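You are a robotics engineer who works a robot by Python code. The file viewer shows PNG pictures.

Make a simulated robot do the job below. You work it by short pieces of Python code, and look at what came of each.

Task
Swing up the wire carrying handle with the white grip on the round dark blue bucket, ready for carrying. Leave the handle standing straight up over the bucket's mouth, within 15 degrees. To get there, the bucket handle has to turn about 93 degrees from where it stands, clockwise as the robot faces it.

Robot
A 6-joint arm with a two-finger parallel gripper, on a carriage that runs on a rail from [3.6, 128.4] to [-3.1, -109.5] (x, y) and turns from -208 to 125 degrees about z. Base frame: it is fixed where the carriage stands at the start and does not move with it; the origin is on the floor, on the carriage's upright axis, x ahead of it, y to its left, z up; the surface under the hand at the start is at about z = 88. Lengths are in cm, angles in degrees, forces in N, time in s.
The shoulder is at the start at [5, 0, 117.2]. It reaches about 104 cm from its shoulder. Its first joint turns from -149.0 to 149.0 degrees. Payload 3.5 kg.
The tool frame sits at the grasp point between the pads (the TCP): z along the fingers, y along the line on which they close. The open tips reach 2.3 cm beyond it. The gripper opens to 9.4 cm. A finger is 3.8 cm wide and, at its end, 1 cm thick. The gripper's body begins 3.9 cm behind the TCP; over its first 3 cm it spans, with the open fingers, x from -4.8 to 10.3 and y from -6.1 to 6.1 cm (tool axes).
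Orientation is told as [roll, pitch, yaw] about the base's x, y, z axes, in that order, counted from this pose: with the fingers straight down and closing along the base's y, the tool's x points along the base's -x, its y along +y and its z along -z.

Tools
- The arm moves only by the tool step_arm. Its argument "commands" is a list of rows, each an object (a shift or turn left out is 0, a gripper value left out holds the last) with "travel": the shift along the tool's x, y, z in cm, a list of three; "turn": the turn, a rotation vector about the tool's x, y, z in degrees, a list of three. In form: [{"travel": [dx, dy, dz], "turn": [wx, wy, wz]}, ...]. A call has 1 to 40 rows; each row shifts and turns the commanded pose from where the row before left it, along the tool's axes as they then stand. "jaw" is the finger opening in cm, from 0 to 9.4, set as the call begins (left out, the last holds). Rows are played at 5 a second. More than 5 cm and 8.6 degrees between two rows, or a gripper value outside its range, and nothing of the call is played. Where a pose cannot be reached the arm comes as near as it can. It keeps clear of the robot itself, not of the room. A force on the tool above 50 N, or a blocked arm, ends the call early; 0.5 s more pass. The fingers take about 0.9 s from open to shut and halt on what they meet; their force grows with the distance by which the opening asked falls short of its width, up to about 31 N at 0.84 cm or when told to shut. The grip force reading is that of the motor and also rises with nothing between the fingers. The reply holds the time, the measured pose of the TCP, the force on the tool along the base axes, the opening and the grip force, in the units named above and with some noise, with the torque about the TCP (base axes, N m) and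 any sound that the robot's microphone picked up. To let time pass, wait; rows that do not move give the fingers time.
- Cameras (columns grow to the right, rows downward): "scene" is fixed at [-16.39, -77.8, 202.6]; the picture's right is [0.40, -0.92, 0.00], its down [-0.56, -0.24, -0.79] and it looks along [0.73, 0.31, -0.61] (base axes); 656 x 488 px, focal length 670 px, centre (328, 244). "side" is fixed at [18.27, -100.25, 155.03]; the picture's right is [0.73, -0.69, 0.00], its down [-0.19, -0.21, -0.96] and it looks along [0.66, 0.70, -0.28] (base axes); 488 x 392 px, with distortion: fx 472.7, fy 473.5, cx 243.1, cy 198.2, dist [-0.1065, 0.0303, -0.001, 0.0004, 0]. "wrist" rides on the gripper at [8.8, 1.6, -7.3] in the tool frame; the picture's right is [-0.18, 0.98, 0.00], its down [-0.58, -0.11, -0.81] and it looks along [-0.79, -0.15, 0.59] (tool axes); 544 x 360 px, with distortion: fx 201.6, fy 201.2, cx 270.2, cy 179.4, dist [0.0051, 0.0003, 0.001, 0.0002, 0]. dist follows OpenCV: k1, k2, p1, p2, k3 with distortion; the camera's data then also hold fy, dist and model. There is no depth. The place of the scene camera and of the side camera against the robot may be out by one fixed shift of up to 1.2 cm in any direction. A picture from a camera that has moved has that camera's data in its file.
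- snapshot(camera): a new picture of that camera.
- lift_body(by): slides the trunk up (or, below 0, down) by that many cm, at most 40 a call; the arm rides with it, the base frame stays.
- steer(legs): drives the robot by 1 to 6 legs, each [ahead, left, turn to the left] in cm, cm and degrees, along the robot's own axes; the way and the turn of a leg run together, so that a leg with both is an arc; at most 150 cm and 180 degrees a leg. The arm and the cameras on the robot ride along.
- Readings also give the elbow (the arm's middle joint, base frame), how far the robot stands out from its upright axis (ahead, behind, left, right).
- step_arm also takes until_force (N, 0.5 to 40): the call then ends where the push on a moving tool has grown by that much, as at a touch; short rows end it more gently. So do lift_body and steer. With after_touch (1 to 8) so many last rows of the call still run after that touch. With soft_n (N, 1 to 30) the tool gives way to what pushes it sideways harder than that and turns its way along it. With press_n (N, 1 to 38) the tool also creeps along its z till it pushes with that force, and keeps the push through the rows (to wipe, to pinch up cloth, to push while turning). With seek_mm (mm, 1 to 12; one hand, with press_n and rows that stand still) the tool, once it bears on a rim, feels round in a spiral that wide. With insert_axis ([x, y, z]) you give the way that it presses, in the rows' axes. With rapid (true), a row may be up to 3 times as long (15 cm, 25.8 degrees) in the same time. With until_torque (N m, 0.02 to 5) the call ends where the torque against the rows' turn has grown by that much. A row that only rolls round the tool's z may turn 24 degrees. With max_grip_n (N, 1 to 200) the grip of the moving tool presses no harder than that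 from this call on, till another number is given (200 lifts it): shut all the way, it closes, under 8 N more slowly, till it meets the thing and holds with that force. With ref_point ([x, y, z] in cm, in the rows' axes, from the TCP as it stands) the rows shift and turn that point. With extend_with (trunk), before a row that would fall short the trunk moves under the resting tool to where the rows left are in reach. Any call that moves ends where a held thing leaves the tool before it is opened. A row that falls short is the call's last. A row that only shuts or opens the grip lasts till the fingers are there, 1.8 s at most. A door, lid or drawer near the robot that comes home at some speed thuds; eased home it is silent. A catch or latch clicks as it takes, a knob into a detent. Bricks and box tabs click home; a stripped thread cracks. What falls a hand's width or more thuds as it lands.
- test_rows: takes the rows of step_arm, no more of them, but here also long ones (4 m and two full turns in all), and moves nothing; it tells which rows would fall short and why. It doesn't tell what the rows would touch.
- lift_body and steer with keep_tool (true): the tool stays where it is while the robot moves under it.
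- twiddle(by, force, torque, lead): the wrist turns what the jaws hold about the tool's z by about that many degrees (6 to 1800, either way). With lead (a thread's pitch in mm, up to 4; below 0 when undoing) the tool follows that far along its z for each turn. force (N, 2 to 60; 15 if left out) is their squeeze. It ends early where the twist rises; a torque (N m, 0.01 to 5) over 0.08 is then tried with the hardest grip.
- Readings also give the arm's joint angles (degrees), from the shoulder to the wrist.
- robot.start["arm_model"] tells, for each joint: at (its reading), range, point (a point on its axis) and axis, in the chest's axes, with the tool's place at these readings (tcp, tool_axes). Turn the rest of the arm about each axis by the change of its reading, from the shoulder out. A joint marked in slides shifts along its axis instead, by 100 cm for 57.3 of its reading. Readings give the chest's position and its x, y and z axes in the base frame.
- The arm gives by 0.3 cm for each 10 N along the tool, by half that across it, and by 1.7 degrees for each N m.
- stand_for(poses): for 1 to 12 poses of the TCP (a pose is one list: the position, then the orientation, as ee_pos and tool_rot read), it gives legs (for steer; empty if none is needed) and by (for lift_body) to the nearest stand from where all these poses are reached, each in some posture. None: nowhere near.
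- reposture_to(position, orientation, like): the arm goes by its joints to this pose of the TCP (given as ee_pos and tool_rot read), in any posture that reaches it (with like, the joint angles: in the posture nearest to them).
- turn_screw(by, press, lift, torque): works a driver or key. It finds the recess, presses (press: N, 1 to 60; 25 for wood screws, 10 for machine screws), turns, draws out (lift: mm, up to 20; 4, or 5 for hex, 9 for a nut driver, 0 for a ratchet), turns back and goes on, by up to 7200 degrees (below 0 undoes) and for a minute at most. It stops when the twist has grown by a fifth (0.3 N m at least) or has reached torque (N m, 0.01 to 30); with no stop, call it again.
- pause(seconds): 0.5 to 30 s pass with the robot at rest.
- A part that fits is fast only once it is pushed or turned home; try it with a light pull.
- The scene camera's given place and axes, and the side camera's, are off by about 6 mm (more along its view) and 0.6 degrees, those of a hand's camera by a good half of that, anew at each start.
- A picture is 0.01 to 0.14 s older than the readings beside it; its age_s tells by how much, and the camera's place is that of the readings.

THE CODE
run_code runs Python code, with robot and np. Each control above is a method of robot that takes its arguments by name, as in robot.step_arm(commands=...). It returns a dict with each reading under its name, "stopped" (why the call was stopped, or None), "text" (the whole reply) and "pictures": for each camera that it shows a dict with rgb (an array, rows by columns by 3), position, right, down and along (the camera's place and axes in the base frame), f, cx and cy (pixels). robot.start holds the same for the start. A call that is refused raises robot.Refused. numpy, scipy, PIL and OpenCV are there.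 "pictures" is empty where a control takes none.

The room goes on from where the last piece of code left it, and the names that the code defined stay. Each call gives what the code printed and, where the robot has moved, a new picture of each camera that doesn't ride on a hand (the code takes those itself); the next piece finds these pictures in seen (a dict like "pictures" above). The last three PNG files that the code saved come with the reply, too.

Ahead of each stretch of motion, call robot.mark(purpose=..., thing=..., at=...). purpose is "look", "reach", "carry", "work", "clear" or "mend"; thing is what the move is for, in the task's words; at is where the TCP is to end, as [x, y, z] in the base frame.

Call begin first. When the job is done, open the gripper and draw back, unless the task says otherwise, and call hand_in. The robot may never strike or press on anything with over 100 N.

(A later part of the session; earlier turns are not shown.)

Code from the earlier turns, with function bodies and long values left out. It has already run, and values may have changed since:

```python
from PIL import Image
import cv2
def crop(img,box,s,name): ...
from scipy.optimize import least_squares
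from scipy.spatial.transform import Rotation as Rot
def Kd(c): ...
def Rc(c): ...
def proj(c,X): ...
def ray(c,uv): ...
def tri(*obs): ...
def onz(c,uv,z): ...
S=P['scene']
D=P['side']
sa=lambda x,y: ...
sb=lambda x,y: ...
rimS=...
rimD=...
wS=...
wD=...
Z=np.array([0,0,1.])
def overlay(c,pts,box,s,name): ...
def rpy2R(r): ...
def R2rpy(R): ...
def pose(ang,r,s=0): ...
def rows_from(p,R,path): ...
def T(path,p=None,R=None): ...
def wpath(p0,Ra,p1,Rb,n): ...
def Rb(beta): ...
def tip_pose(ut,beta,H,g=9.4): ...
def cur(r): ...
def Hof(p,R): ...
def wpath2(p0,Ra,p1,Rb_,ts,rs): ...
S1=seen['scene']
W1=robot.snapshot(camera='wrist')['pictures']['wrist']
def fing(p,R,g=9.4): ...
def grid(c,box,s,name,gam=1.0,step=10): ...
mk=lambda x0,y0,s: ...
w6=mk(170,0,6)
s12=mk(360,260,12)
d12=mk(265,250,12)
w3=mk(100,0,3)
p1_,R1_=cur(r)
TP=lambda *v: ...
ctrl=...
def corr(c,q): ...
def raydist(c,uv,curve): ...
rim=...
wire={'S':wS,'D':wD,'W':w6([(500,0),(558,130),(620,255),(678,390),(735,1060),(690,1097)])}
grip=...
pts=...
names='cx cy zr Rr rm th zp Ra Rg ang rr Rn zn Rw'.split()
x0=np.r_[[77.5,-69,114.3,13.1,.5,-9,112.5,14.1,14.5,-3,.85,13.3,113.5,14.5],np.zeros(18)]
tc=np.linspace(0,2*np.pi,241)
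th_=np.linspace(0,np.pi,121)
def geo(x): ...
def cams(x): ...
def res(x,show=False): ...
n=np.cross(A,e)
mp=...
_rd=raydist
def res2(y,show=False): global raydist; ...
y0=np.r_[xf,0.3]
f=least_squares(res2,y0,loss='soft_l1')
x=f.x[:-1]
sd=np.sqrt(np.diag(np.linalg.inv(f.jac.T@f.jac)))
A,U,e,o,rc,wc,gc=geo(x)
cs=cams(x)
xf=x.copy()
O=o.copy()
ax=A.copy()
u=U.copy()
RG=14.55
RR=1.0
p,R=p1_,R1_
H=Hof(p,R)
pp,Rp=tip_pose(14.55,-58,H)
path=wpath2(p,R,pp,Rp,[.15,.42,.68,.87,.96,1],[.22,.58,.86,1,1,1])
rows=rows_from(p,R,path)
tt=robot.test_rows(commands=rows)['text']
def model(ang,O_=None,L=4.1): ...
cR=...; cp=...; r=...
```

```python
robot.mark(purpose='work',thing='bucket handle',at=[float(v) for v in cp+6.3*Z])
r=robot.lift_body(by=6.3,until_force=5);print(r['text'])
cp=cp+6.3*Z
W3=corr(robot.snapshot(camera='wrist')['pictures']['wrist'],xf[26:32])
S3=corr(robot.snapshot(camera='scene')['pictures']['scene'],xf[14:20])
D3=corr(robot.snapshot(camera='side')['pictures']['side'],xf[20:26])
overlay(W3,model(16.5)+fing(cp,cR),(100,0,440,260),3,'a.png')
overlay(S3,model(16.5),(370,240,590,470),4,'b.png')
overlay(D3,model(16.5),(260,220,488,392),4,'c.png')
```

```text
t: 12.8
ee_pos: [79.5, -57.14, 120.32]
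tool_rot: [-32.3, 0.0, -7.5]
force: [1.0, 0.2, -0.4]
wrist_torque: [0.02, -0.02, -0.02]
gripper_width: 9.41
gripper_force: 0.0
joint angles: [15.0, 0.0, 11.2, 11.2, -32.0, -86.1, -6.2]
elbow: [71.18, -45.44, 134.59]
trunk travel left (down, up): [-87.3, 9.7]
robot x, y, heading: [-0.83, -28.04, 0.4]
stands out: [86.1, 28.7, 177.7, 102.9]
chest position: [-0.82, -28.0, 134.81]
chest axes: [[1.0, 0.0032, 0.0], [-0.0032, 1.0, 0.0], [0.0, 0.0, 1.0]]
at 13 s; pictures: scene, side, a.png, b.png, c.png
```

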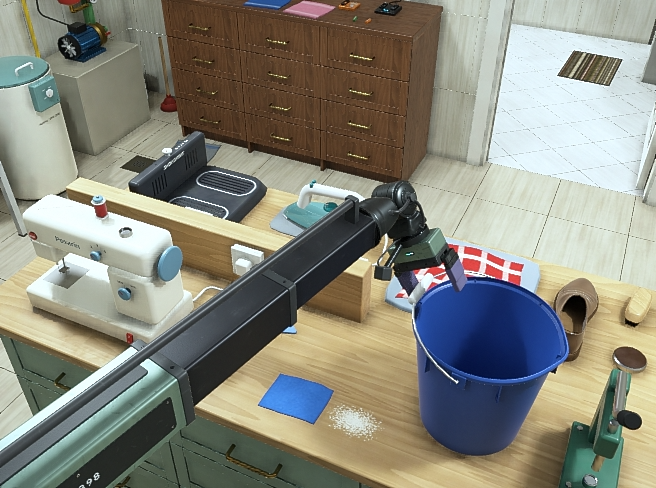

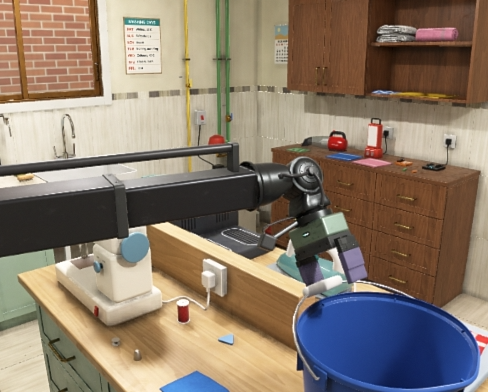

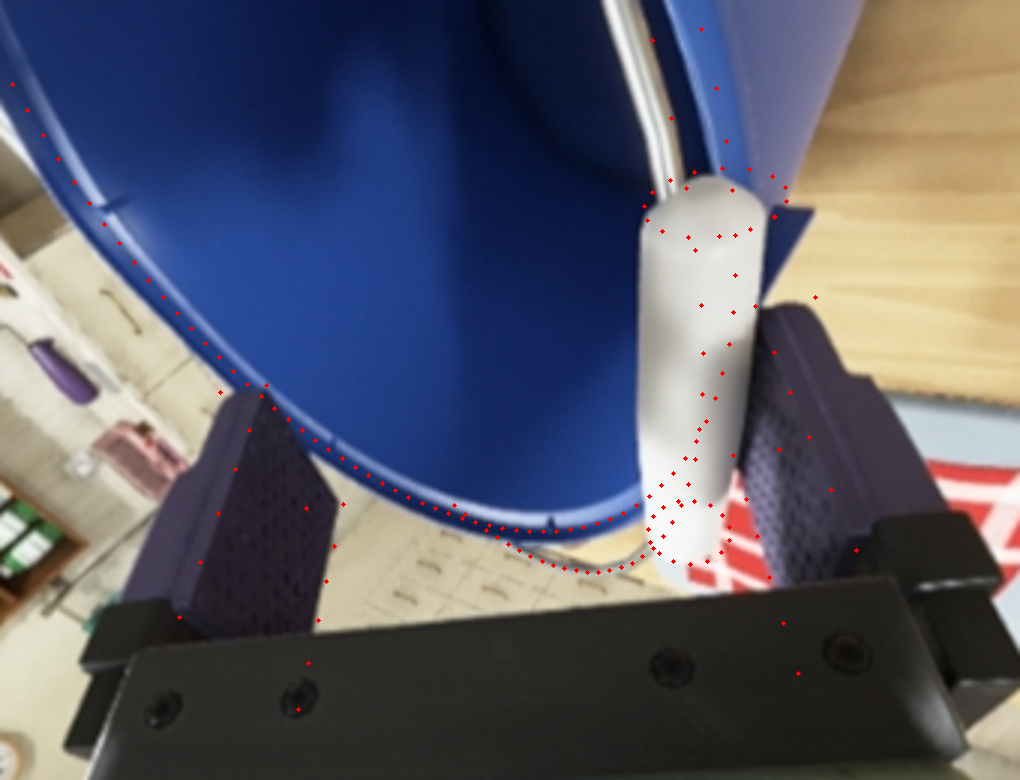

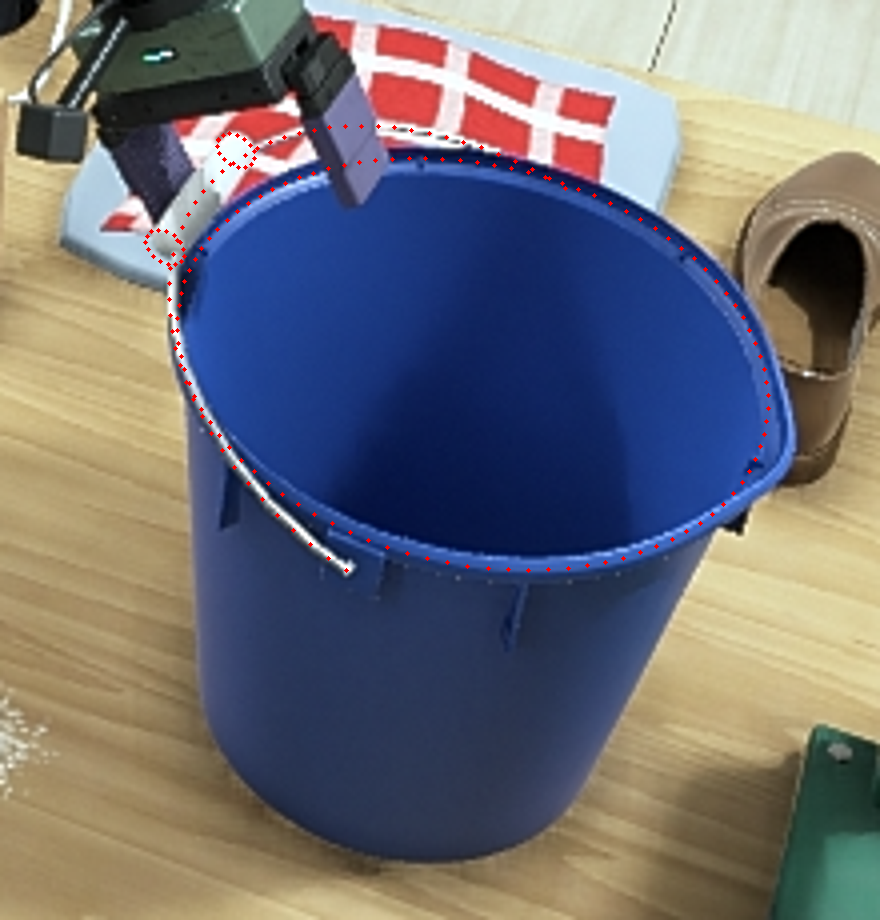

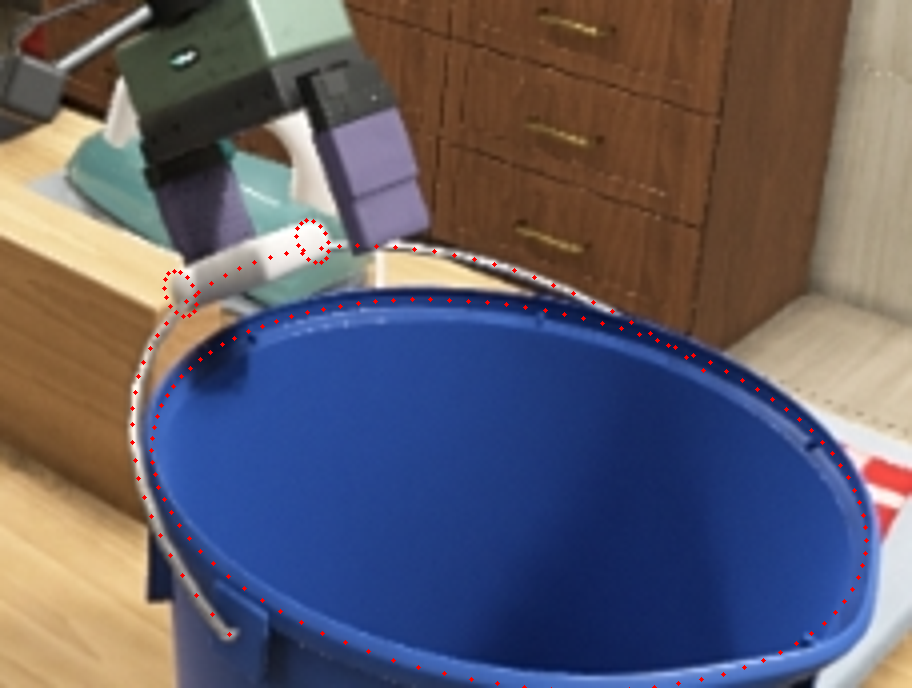

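```python
from scipy.optimize import brentq
H=Hof(cp,cR)
def G(th): return O+RG*(u*np.cos(np.radians(th))+Z*np.sin(np.radians(th)))
def hold(th,yt,zt):
    g=G(th)
    b=brentq(lambda b:(g-Rb(b)@np.array([0,yt,17.2+zt]))[2]-H,-70,30)
    R=Rb(b);return g-R@np.array([0,yt,zt]),R,b
def contact(p,R,gap):
    th=brentq(lambda t:(R.T@(G(t)-p))[1]-(gap/2-RR),-10,105);return th,(R.T@(G(th)-p))[2]
th0,z0=contact(cp,cR,9.4);print(H,th0,z0)
ths=[17.5,19.5,22,24.5,27,29.5,32,34.5,37]
zs=[z0+.06,z0+.14,z0+.18,z0+.15,z0+.02,z0-.25,z0-.6,z0-1.0,z0-1.4]
path=[]
for t,zt in zip(ths,zs):
    q,Q,b=hold(t,3.7,zt);path.append((q,Q));print(t,round(zt,2),round(b,1),round(t+b,1),np.round(q,2))
print('closing there',contact(*path[-1],2.5))
rows=rows_from(cp,cR,path)
tt=robot.test_rows(commands=rows)['text'];print(tt)
if 'every row' in tt:
    robot.mark(purpose='work',thing='bucket handle',at=[float(v) for v in path[-1][0]])
    r=robot.step_arm(commands=rows);print(r['text'])
    cp,cR=path[-1];print(cp,R2rpy(cR))
    def look(ang,g=9.4):
        global W3,S3,D3
        W3=corr(robot.snapshot(camera='wrist')['pictures']['wrist'],xf[26:32])
        S3=corr(robot.snapshot(camera='scene')['pictures']['scene'],xf[14:20])
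        D3=corr(robot.snapshot(camera='side')['pictures']['side'],xf[20:26])
        overlay(W3,model(ang)+fing(cp,cR,g),(100,0,440,260),3,'a.png')
        overlay(S3,model(ang),(370,220,590,470),4,'b.png')
        overlay(D3,model(ang),(260,190,488,392),4,'c.png')
    look(37)
```

```text
134.8624749646744 16.721542404088087 1.860702178703064
17.5 1.92 -56.1 -38.6 [ 79.71 -57.26 120.58]
19.5 2.0 -52.3 -32.8 [ 79.72 -57.13 121.25]
22 2.04 -48.5 -26.5 [ 79.73 -57.07 121.98]
24.5 2.01 -45.4 -20.9 [ 79.73 -57.12 122.61]
27 1.88 -42.9 -15.9 [ 79.7  -57.31 123.15]
29.5 1.61 -41.1 -11.6 [ 79.65 -57.68 123.56]
32 1.26 -39.5 -7.5 [ 79.59 -58.17 123.92]
34.5 0.86 -38.2 -3.7 [ 79.52 -58.74 124.23]
37 0.46 -36.9 0.1 [ 79.44 -59.35 124.54]
closing there (50.72029278036275, np.float64(0.8841249608813708))
every row is in reach
t: 15.1
ee_pos: [79.27, -59.35, 124.55]
tool_rot: [-53.0, 0.0, -7.4]
force: [0.8, 0.4, 0.6]
wrist_torque: [0.0, -0.03, -0.07]
gripper_width: 9.41
gripper_force: 0.0
joint angles: [13.1, 0.0, 11.1, 11.1, -52.9, -85.5, -3.3]
elbow: [71.45, -43.26, 134.58]
joints allow a turn about the tool's z of: [170.0, -170.0]
trunk travel left (down, up): [-87.3, 9.7]
robot x, y, heading: [-0.83, -28.04, 0.4]
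stands out: [86.3, 28.7, 177.7, 102.9]
chest position: [-0.82, -28.0, 134.87]
chest axes: [[1.0, 0.0031, -0.0001], [-0.0031, 1.0, 0.0], [0.0001, 0.0, 1.0]]
[ 79.43872848 -59.34971255 124.54409408] [-53.13684397   0.          -7.32767534]
at 15 s; pictures: scene, side, a.png, b.png, c.png
```

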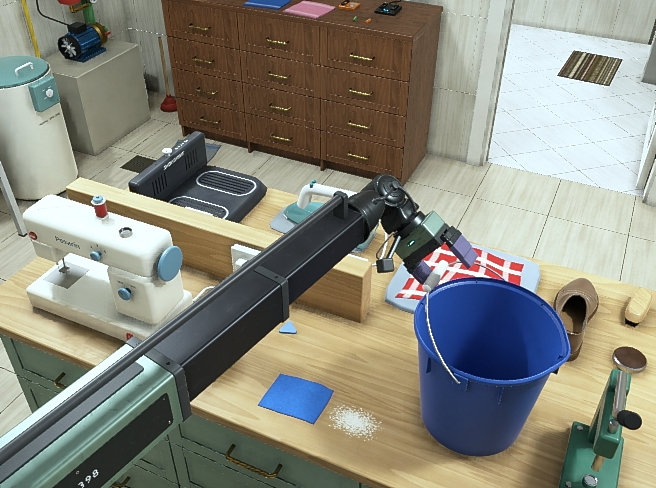

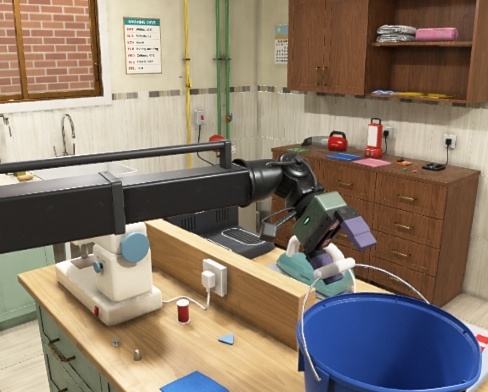

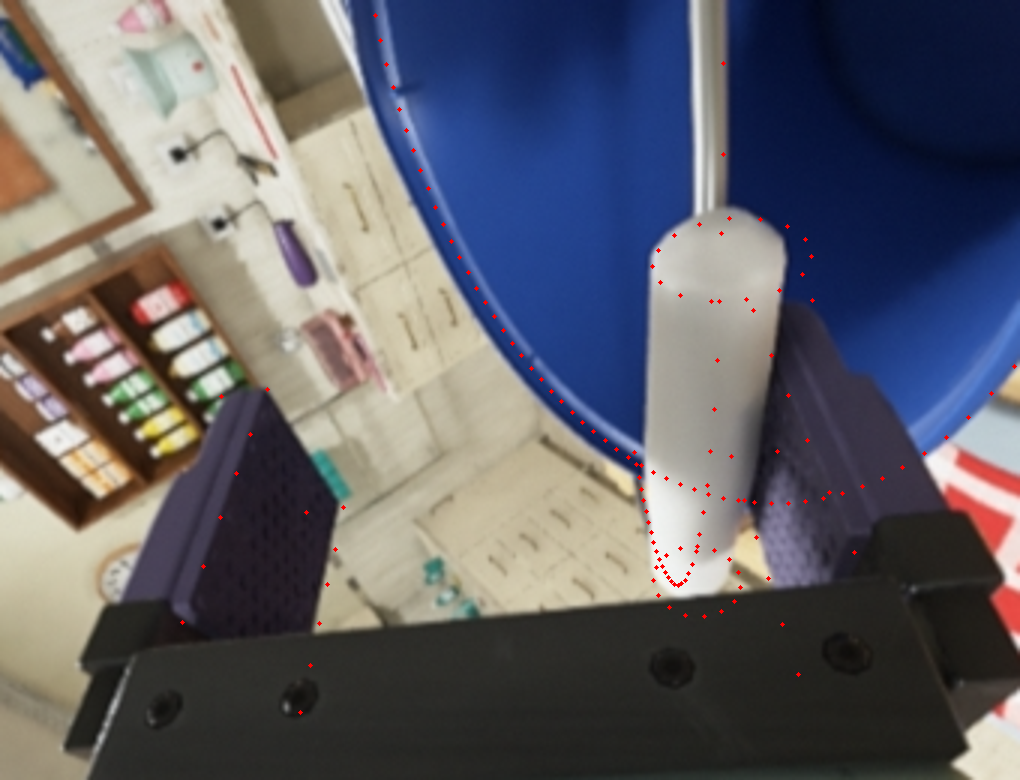

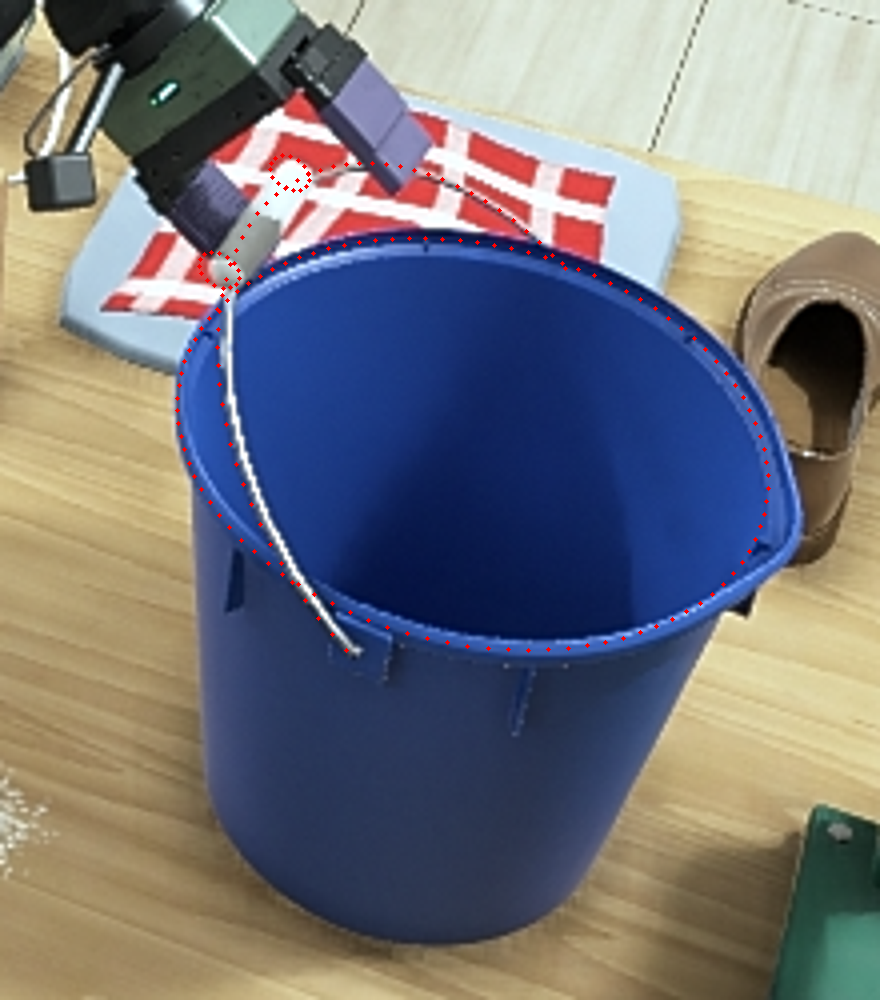

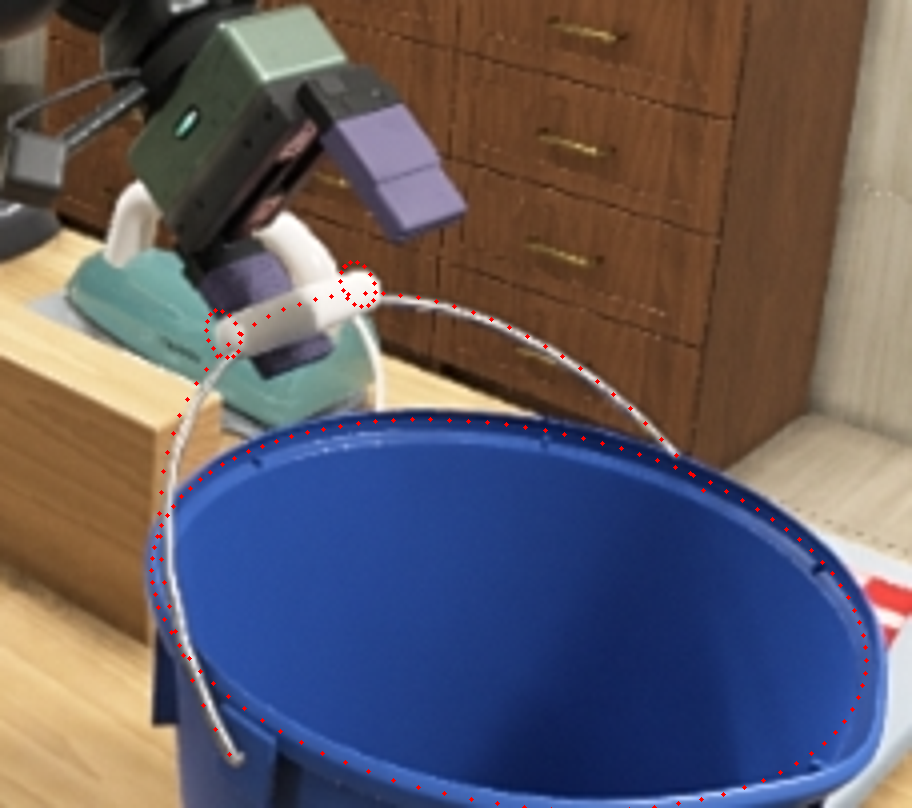

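```python
def blue(img):
    a=img.astype(float);return np.clip((a[...,2]-a[...,0]+40)/80,0,1)
def edges(img):
    b=blue(img);out={}
    for nm,(y0,y1,x0,x1,sg) in dict(Lhigh=(360,375,408,426,-1),Llow=(405,420,410,428,-1),Rhigh=(385,395,530,548,1),Rlow=(425,440,505,528,1),Rrim=(340,352,560,575,1)).items():
        out[nm]=sg*b[y0:y1,x0:x1].sum(1).mean()
    out['botL']=b[432:455,435:445].sum(0).mean();out['bot']=b[445:462,470:485].sum(0).mean();out['botR']=b[438:458,500:508].sum(0).mean()
    return out
e0=edges(S['rgb'])
def dE(img): return {k:round(v-e0[k],2) for k,v in edges(img).items()}
print(dE(S1['rgb']));print(dE(S3['rgb']))
```

```text
{'Lhigh': np.float64(0.75), 'Llow': np.float64(0.11), 'Rhigh': np.float64(-0.02), 'Rlow': np.float64(0.03), 'Rrim': np.float64(-0.01), 'botL': np.float64(-0.23), 'bot': np.float64(-0.17), 'botR': np.float64(0.09)}
{'Lhigh': np.float64(1.28), 'Llow': np.float64(1.43), 'Rhigh': np.float64(2.06), 'Rlow': np.float64(2.16), 'Rrim': np.float64(1.67), 'botL': np.float64(-0.55), 'bot': np.float64(0.61), 'botR': np.float64(1.62)}
at 15 s; pictures: none, as the robot has not moved
```

```python
O=O-0.33*u
gap=2.6;yt=gap/2-RR
th0,z0=contact(cp,cR,gap);print(th0,z0)
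ths=np.r_[th0+.4,th0+1.2,th0+2.4,th0+4,np.linspace(th0+6.5,72,6)]
zs=z0-np.array([.12,.3,.55,.8,1.0,1.15,1.3,1.42,1.54,1.65])
path=[]
for t,zt in zip(ths,zs):
    q,Q,b=hold(t,yt,zt);path.append((q,Q));print(round(t,1),round(zt,2),round(b,1),round(t+b,1),np.round(q,2),np.round(contact(q,Q,9.4),2))
rows=rows_from(cp,cR,path)
tt=robot.test_rows(commands=rows)['text'];print(tt)
if 'every row' in tt:
    robot.mark(purpose='work',thing='bucket handle',at=[float(v) for v in path[-1][0]])
    r=robot.step_arm(commands=rows,jaw=gap);print(r['text'])
    cp,cR=path[-1];print(cp,R2rpy(cR))
    look(72,gap);print(dE(S3['rgb']))
```

```text
49.71667315350013 1.0892779977147427
50.1 0.97 -36.9 13.2 [ 79.42 -59.52 124.54] [36.61  0.58]
50.9 0.79 -36.8 14.1 [ 79.38 -59.82 124.56] [37.39  0.35]
52.1 0.54 -36.6 15.5 [ 79.32 -60.25 124.6 ] [3.854e+01 2.000e-02]
53.7 0.29 -36.2 17.5 [ 79.26 -60.77 124.69] [40.06 -0.35]
56.2 0.09 -35.2 21.0 [ 79.17 -61.44 124.94] [42.38 -0.76]
59.4 -0.06 -33.8 25.5 [ 79.07 -62.23 125.29] [45.22 -1.2 ]
62.5 -0.21 -32.6 29.9 [ 78.96 -63.05 125.6 ] [47.98 -1.63]
65.7 -0.33 -31.4 34.3 [ 78.86 -63.86 125.89] [50.65 -2.04]
68.8 -0.45 -30.4 38.4 [ 78.75 -64.69 126.15] [53.24 -2.46]
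72.0 -0.56 -29.6 42.4 [ 78.64 -65.54 126.37] [55.74 -2.88]
every row is in reach
t: 18.0
ee_pos: [78.47, -65.41, 126.5]
tool_rot: [-60.7, -0.2, -7.5]
force: [0.1, -0.3, -0.3]
wrist_torque: [0.0, 0.0, 0.01]
gripper_width: 2.56
gripper_force: 0.1
joint angles: [16.7, 0.0, 11.3, 11.3, -60.4, -82.0, -4.3]
elbow: [70.9, -47.57, 134.76]
joints allow a turn about the tool's z of: [170.0, -160.0]
trunk travel left (down, up): [-87.3, 9.7]
robot x, y, heading: [-0.83, -28.04, 0.4]
stands out: [85.6, 28.7, 177.7, 102.9]
chest position: [-0.83, -28.0, 134.82]
chest axes: [[1.0, 0.0031, 0.0], [-0.0031, 1.0, 0.0], [0.0, 0.0, 1.0]]
[ 78.64303097 -65.53738768 126.37307512] [-6.04245173e+01  1.27222187e-14 -7.32767534e+00]
{'Lhigh': np.float64(1.32), 'Llow': np.float64(1.47), 'Rhigh': np.float64(2.09), 'Rlow': np.float64(2.21), 'Rrim': np.float64(1.71), 'botL': np.float64(-0.59), 'bot': np.float64(0.59), 'botR': np.float64(1.68)}
at 18 s; pictures: scene, side, a.png, b.png, c.png
```

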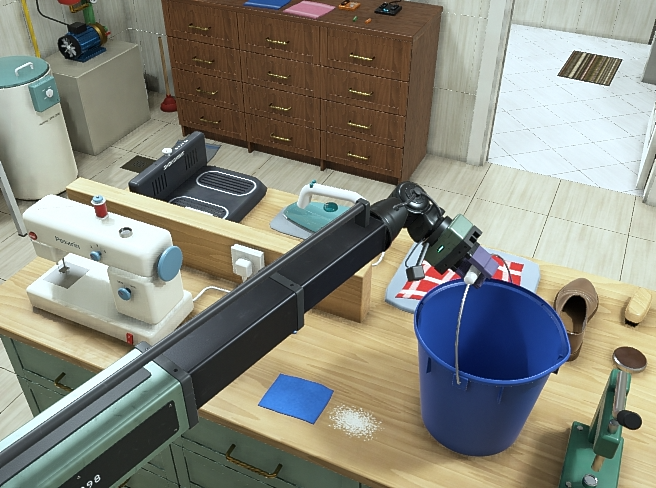

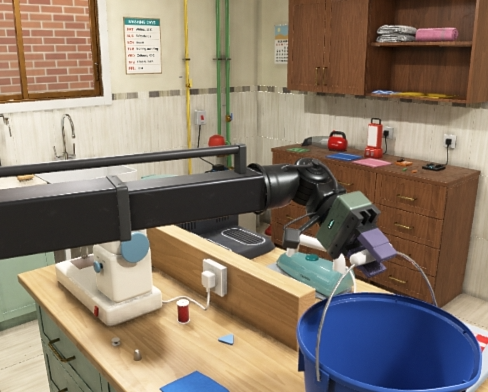

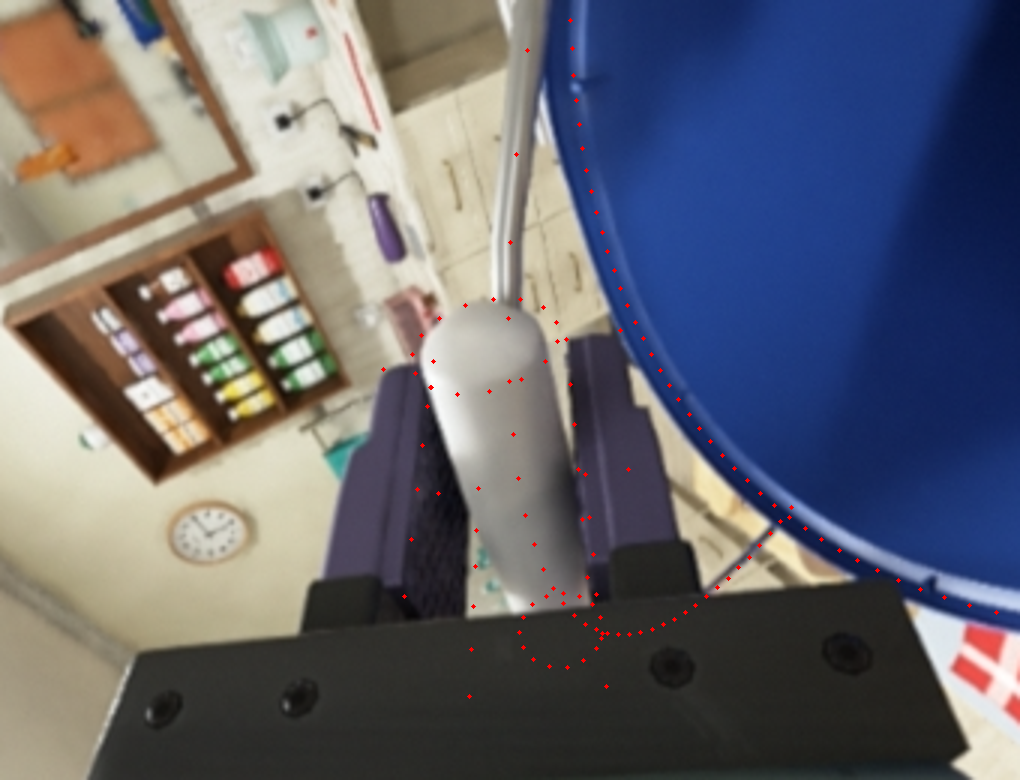

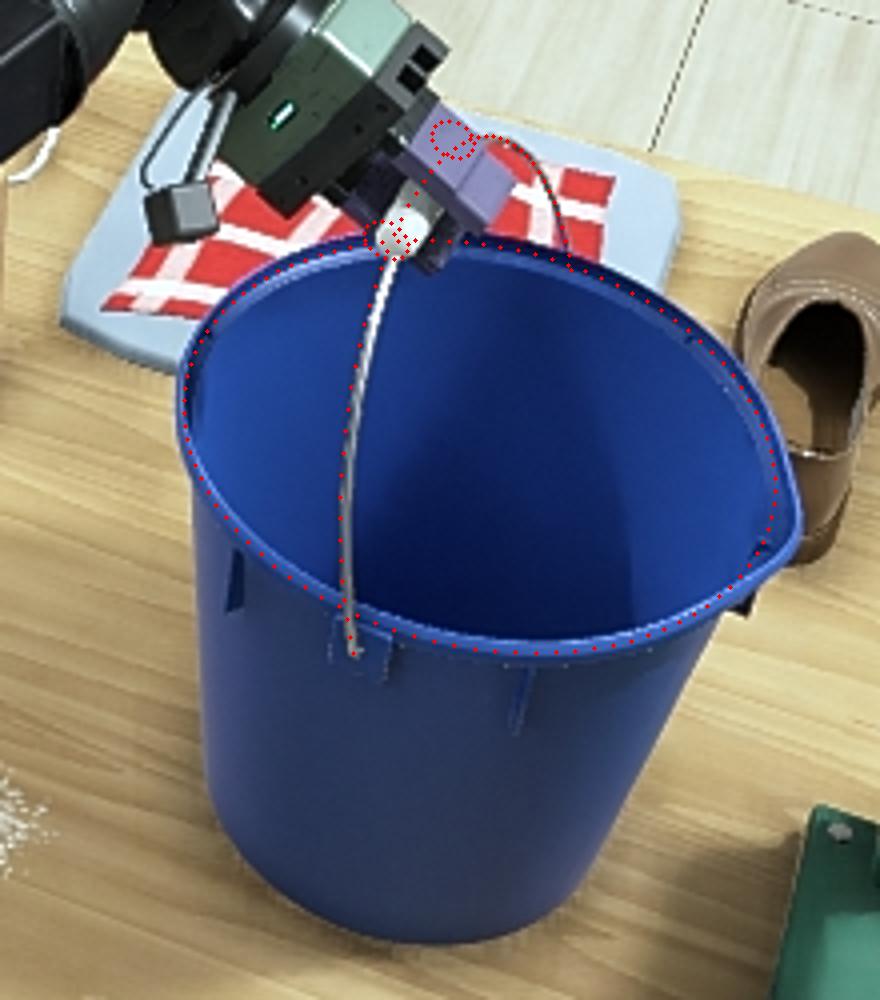

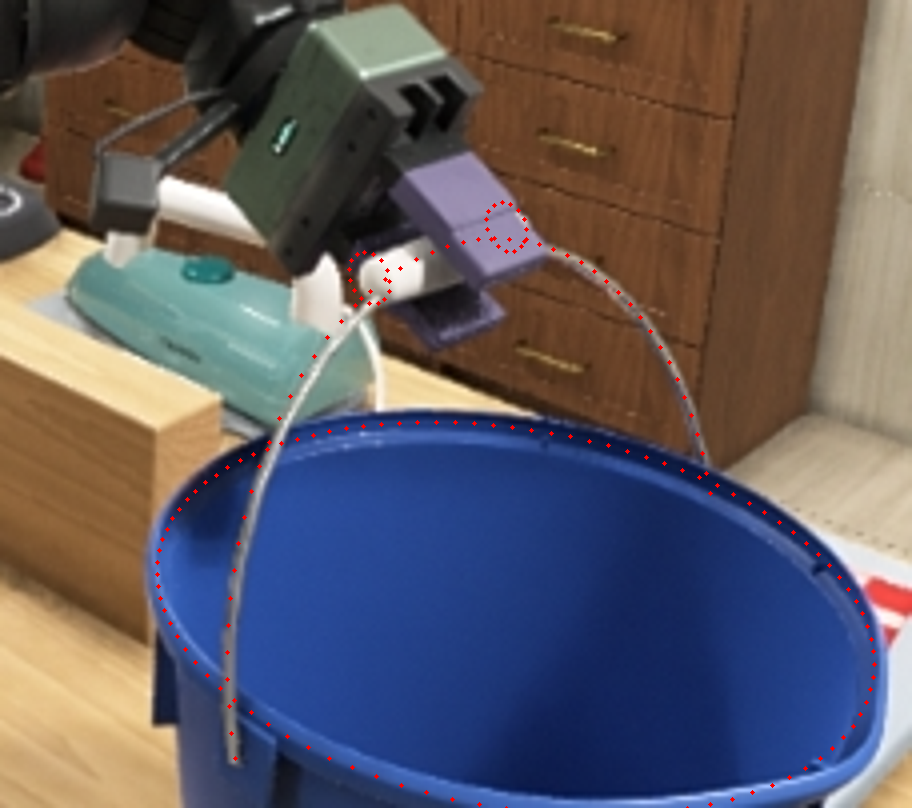

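```python
ths=[74,77,80,83,85.5,87.5,88.7]
zs=np.linspace(-.6,-.85,7)
path=[hold(t,yt,zt)[:2] for t,zt in zip(ths,zs)]
rows=rows_from(cp,cR,path)
tt=robot.test_rows(commands=rows)['text'];print(tt)
if 'every row' in tt:
    robot.mark(purpose='work',thing='bucket handle',at=[float(v) for v in path[-1][0]])
    r=robot.step_arm(commands=rows);print(r['text'])
    cp,cR=path[-1];print(cp,R2rpy(cR))
    look(90,gap);print(dE(S3['rgb']))
```

```text
every row is in reach
t: 19.8
ee_pos: [77.72, -69.84, 127.09]
tool_rot: [-62.9, -0.2, -7.5]
force: [-0.5, 0.2, -0.4]
wrist_torque: [-0.02, 0.01, -0.01]
gripper_width: 2.54
gripper_force: 0.1
joint angles: [19.6, 0.0, 11.5, 11.5, -62.4, -79.3, -5.2]
elbow: [70.46, -51.44, 134.95]
joints allow a turn about the tool's z of: [170.0, -160.0]
trunk travel left (down, up): [-87.3, 9.7]
robot x, y, heading: [-0.83, -28.04, 0.4]
stands out: [85.1, 28.7, 177.7, 102.9]
chest position: [-0.83, -28.0, 134.82]
chest axes: [[1.0, 0.0031, -0.0001], [-0.0031, 1.0, 0.0], [0.0001, 0.0, 1.0]]
[ 78.07886887 -69.92454709 126.97405496] [-62.70132079   0.          -7.32767534]
Traceback (most recent call last):
  File "code20", line 11, in <module>
    look(90,gap);print(dE(S3['rgb']))
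    ~~~~^^^^^^^^
  File "code17", line 29, in look
    overlay(W3,model(ang)+fing(cp,cR,g),(100,0,440,260),3,'a.png')
    ~~~~~~~^^^^^^^^^^^^^^^^^^^^^^^^^^^^^^^^^^^^^^^^^^^^^^^^^^^^^^^
  File "code3", line 31, in overlay
    cv2.circle(im,(int((uv[0]+.5-box[0])*s),int((uv[1]+.5-box[1])*s)),2,(255,0,0),-1)
    ~~~~~~~~~~^^^^^^^^^^^^^^^^^^^^^^^^^^^^^^^^^^^^^^^^^^^^^^^^^^^^^^^^^^^^^^^^^^^^^^^
cv2.error: OpenCV(4.12.0) :-1: error: (-5:Bad argument) in function 'circle'
> Overload resolution failed:
>  - Can't parse 'center'. Sequence item with index 0 has a wrong type
>  - Can't parse 'center'. Sequence item with index 0 has a wrong type
at 20 s; pictures: scene, side
```

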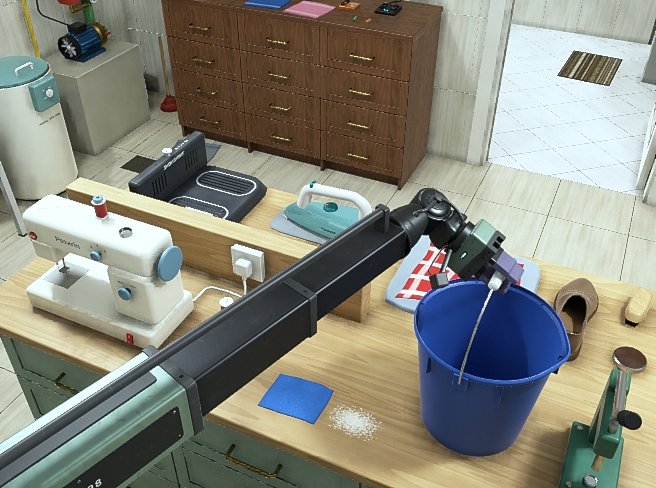

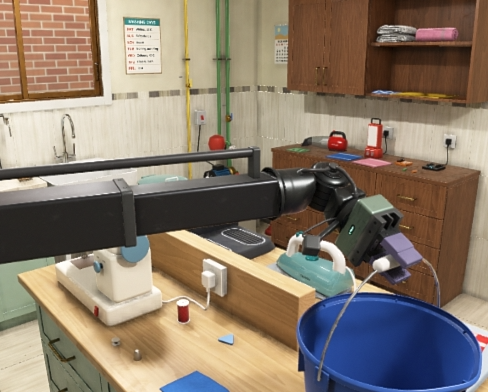

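```python
def overlay(c,pts,box,s,name):
    im=Image.fromarray(c['rgb']).crop(box); im=np.array(im.resize((im.width*s,im.height*s),Image.BICUBIC))
    pts=np.array(pts);pts=pts[(pts-c['position'])@c['along']>2]
    for uv in proj(c,pts):
        if np.abs(uv).max()<5000: cv2.circle(im,(int((uv[0]+.5-box[0])*s),int((uv[1]+.5-box[1])*s)),2,(255,0,0),-1)
    Image.fromarray(im).save(name)
look(90,gap);print(dE(S3['rgb']))
for g in (8,9.4):
    for sg in(-1,1):
        t=cp+2.3*cR[:,2]+sg*g/2*cR[:,1];print(g,sg,np.round([(t-O)@u,t[2]],2))
```

```text
{'Lhigh': np.float64(1.3), 'Llow': np.float64(1.46), 'Rhigh': np.float64(2.1), 'Rlow': np.float64(2.15), 'Rrim': np.float64(1.72), 'botL': np.float64(-0.51), 'bot': np.float64(0.58), 'botR': np.float64(1.65)}
8 -1 [ -4.44 129.47]
8 1 [ -0.77 122.36]
9.4 -1 [ -4.76 130.1 ]
9.4 1 [ -0.45 121.74]
at 20 s; pictures: a.png, b.png, c.png
```

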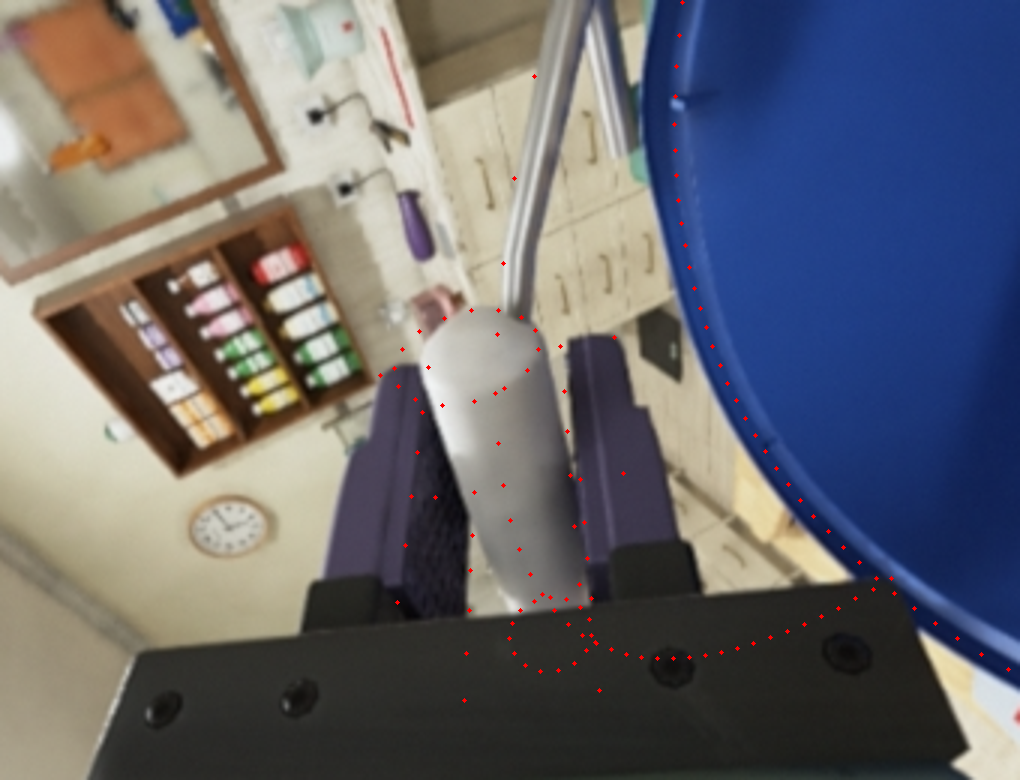

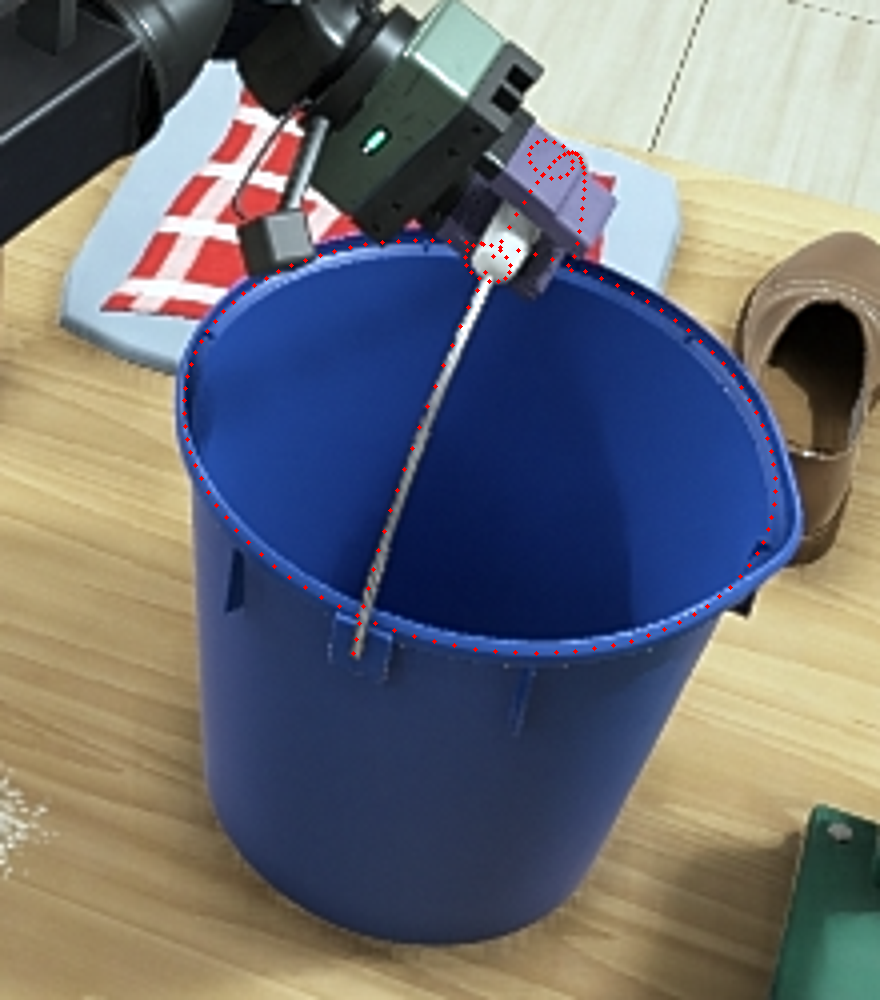

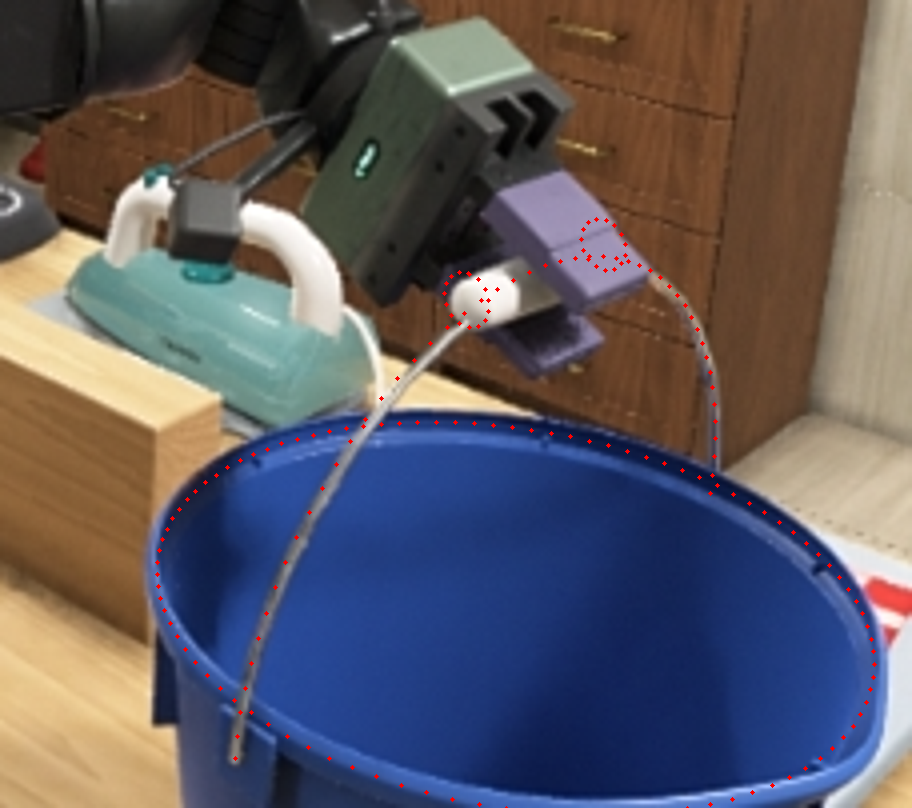

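```python
path=[(cp,cR)]
for du,dz in [(0.4,.2),(1.2,.6),(2.5,1.15),(4.3,1.6),(6.8,1.9),(9.6,2),(12.2,2),(14.2,2),(15.2,2)]:
    q=cp+du*u+dz*Z;b=np.degrees(np.arcsin((q[2]-H)/17.2));path.append((q,Rb(b)))
    print(np.round(Rb(b).T@(G(90)-q),2))
rows=rows_from(cp,cR,path);rows[0]={'travel':[0,0,0],'turn':[0,0,0]}
tt=robot.test_rows(commands=rows)['text'];print(tt)
if 'every row' in tt:
    robot.mark(purpose='clear',thing='bucket handle',at=[float(v) for v in path[-1][0]])
    r=robot.step_arm(commands=rows,jaw=9.4);print(r['text'])
    cp,cR=path[-1]
    look(90);print(dE(S3['rgb']))
```

```text
[ 0.    0.14 -0.11]
[0.   0.16 0.78]
[0.   0.18 2.18]
[0.   0.   4.02]
[ 0.   -0.51  6.46]
[ 0.   -1.33  9.13]
[ 0.   -2.22 11.58]
[ 0.   -2.91 13.45]
[ 0.   -3.25 14.39]
every row is in reach
t: 23.0
ee_pos: [79.8, -54.5, 129.13]
tool_rot: [-70.4, -0.2, -7.3]
force: [0.4, 0.2, 0.6]
wrist_torque: [0.0, -0.02, 0.0]
gripper_width: 9.39
gripper_force: 0.2
joint angles: [7.9, 0.0, 11.0, 11.0, -70.4, -89.6, 0.1]
elbow: [71.77, -37.12, 134.91]
joints allow a turn about the tool's z of: [170.0, -170.0]
trunk travel left (down, up): [-87.3, 9.7]
robot x, y, heading: [-0.83, -28.04, 0.4]
stands out: [86.9, 28.7, 177.7, 102.9]
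chest position: [-0.84, -28.0, 134.83]
chest axes: [[1.0, 0.0031, 0.0], [-0.0031, 1.0, 0.0], [0.0, 0.0, 1.0]]
{'Lhigh': np.float64(1.3), 'Llow': np.float64(1.5), 'Rhigh': np.float64(2.08), 'Rlow': np.float64(2.19), 'Rrim': np.float64(1.74), 'botL': np.float64(-0.52), 'bot': np.float64(0.64), 'botR': np.float64(1.67)}
at 23 s; pictures: scene, side, a.png, b.png, c.png
```

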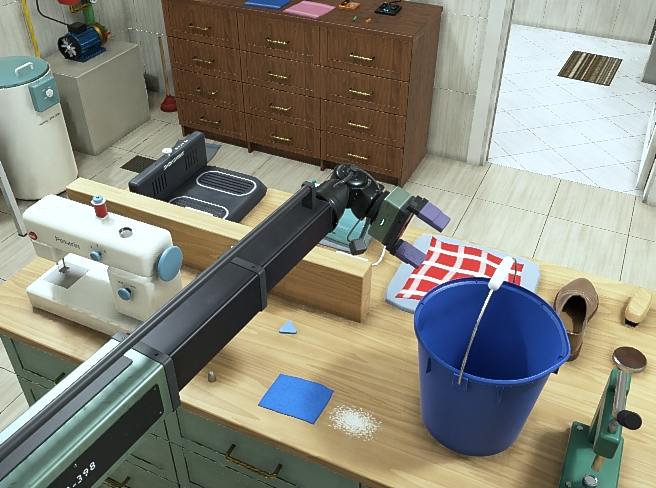

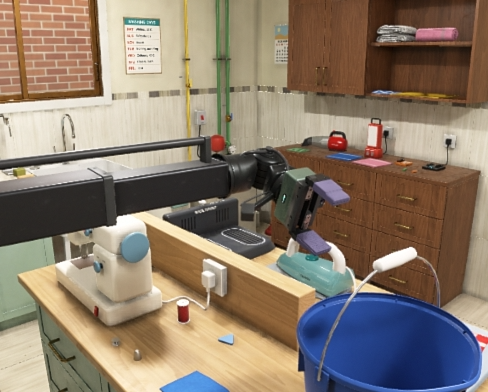

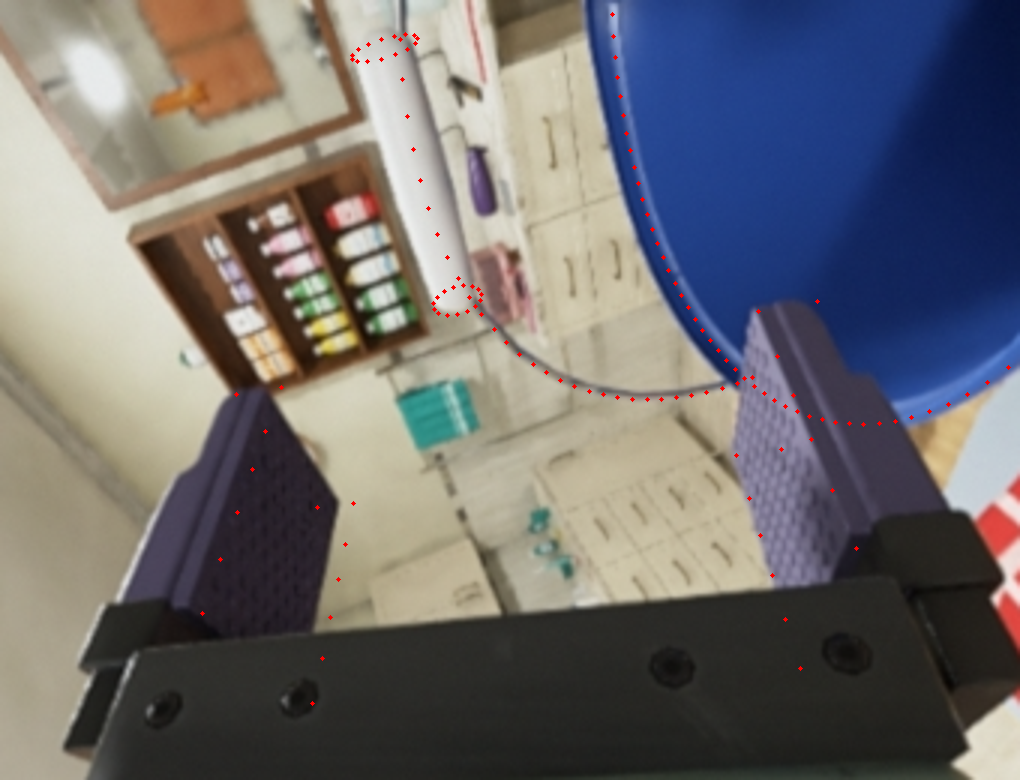

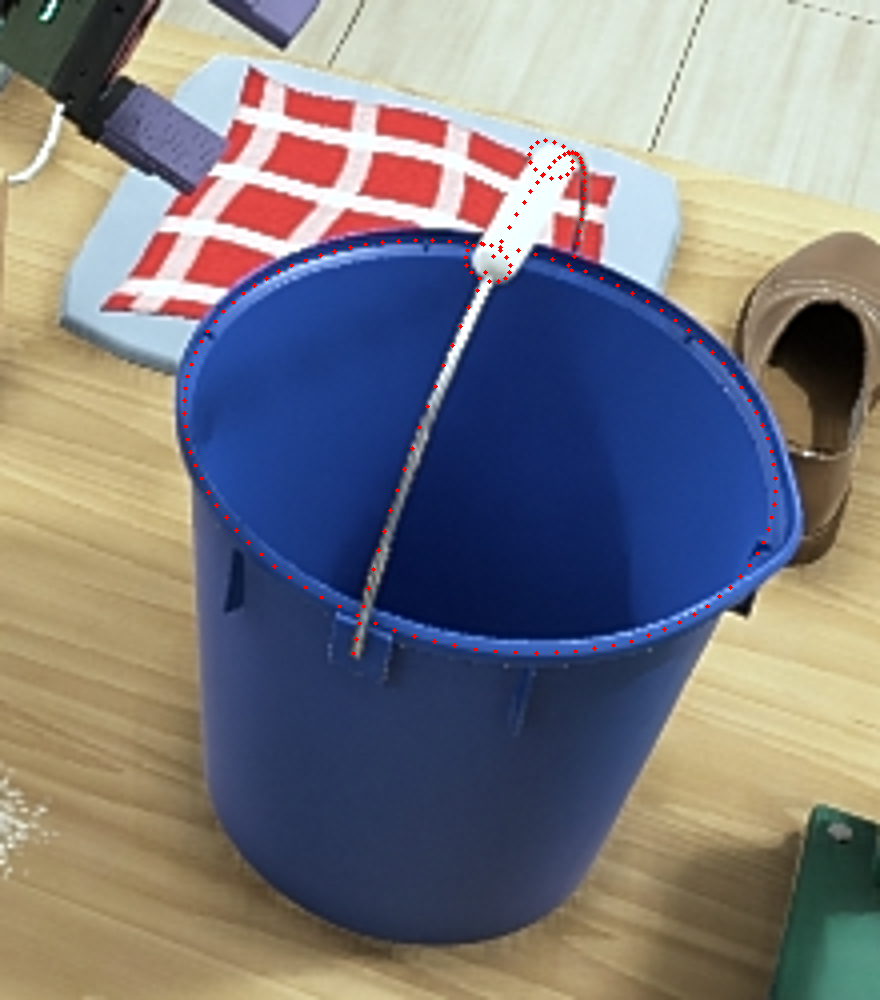

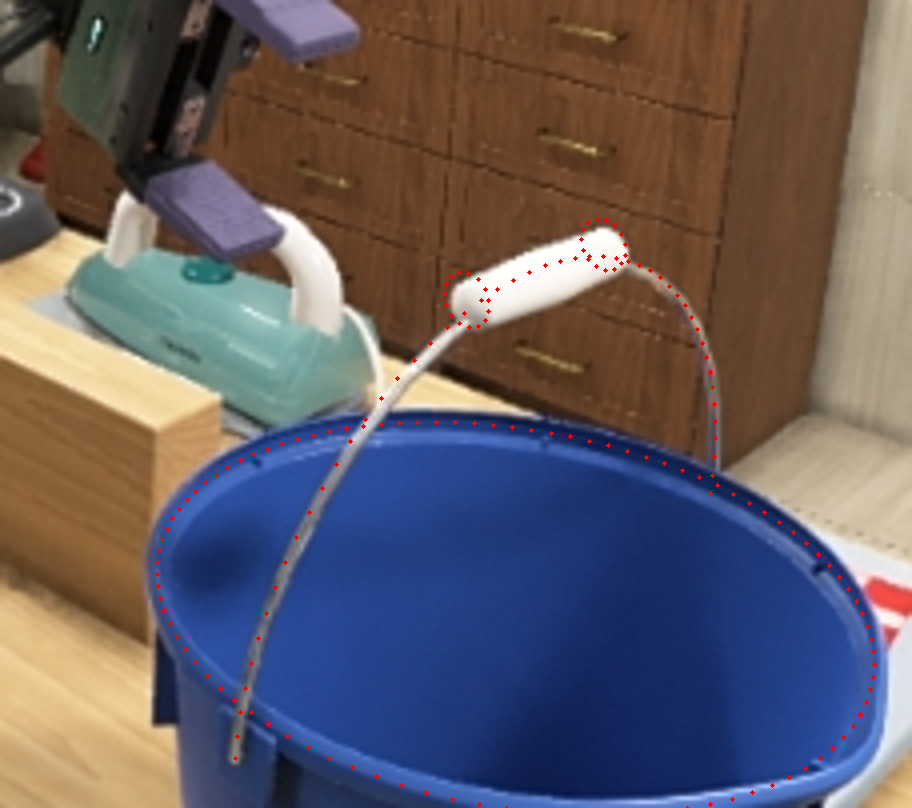

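Request:
hand_in()

```text
Handed in.
```

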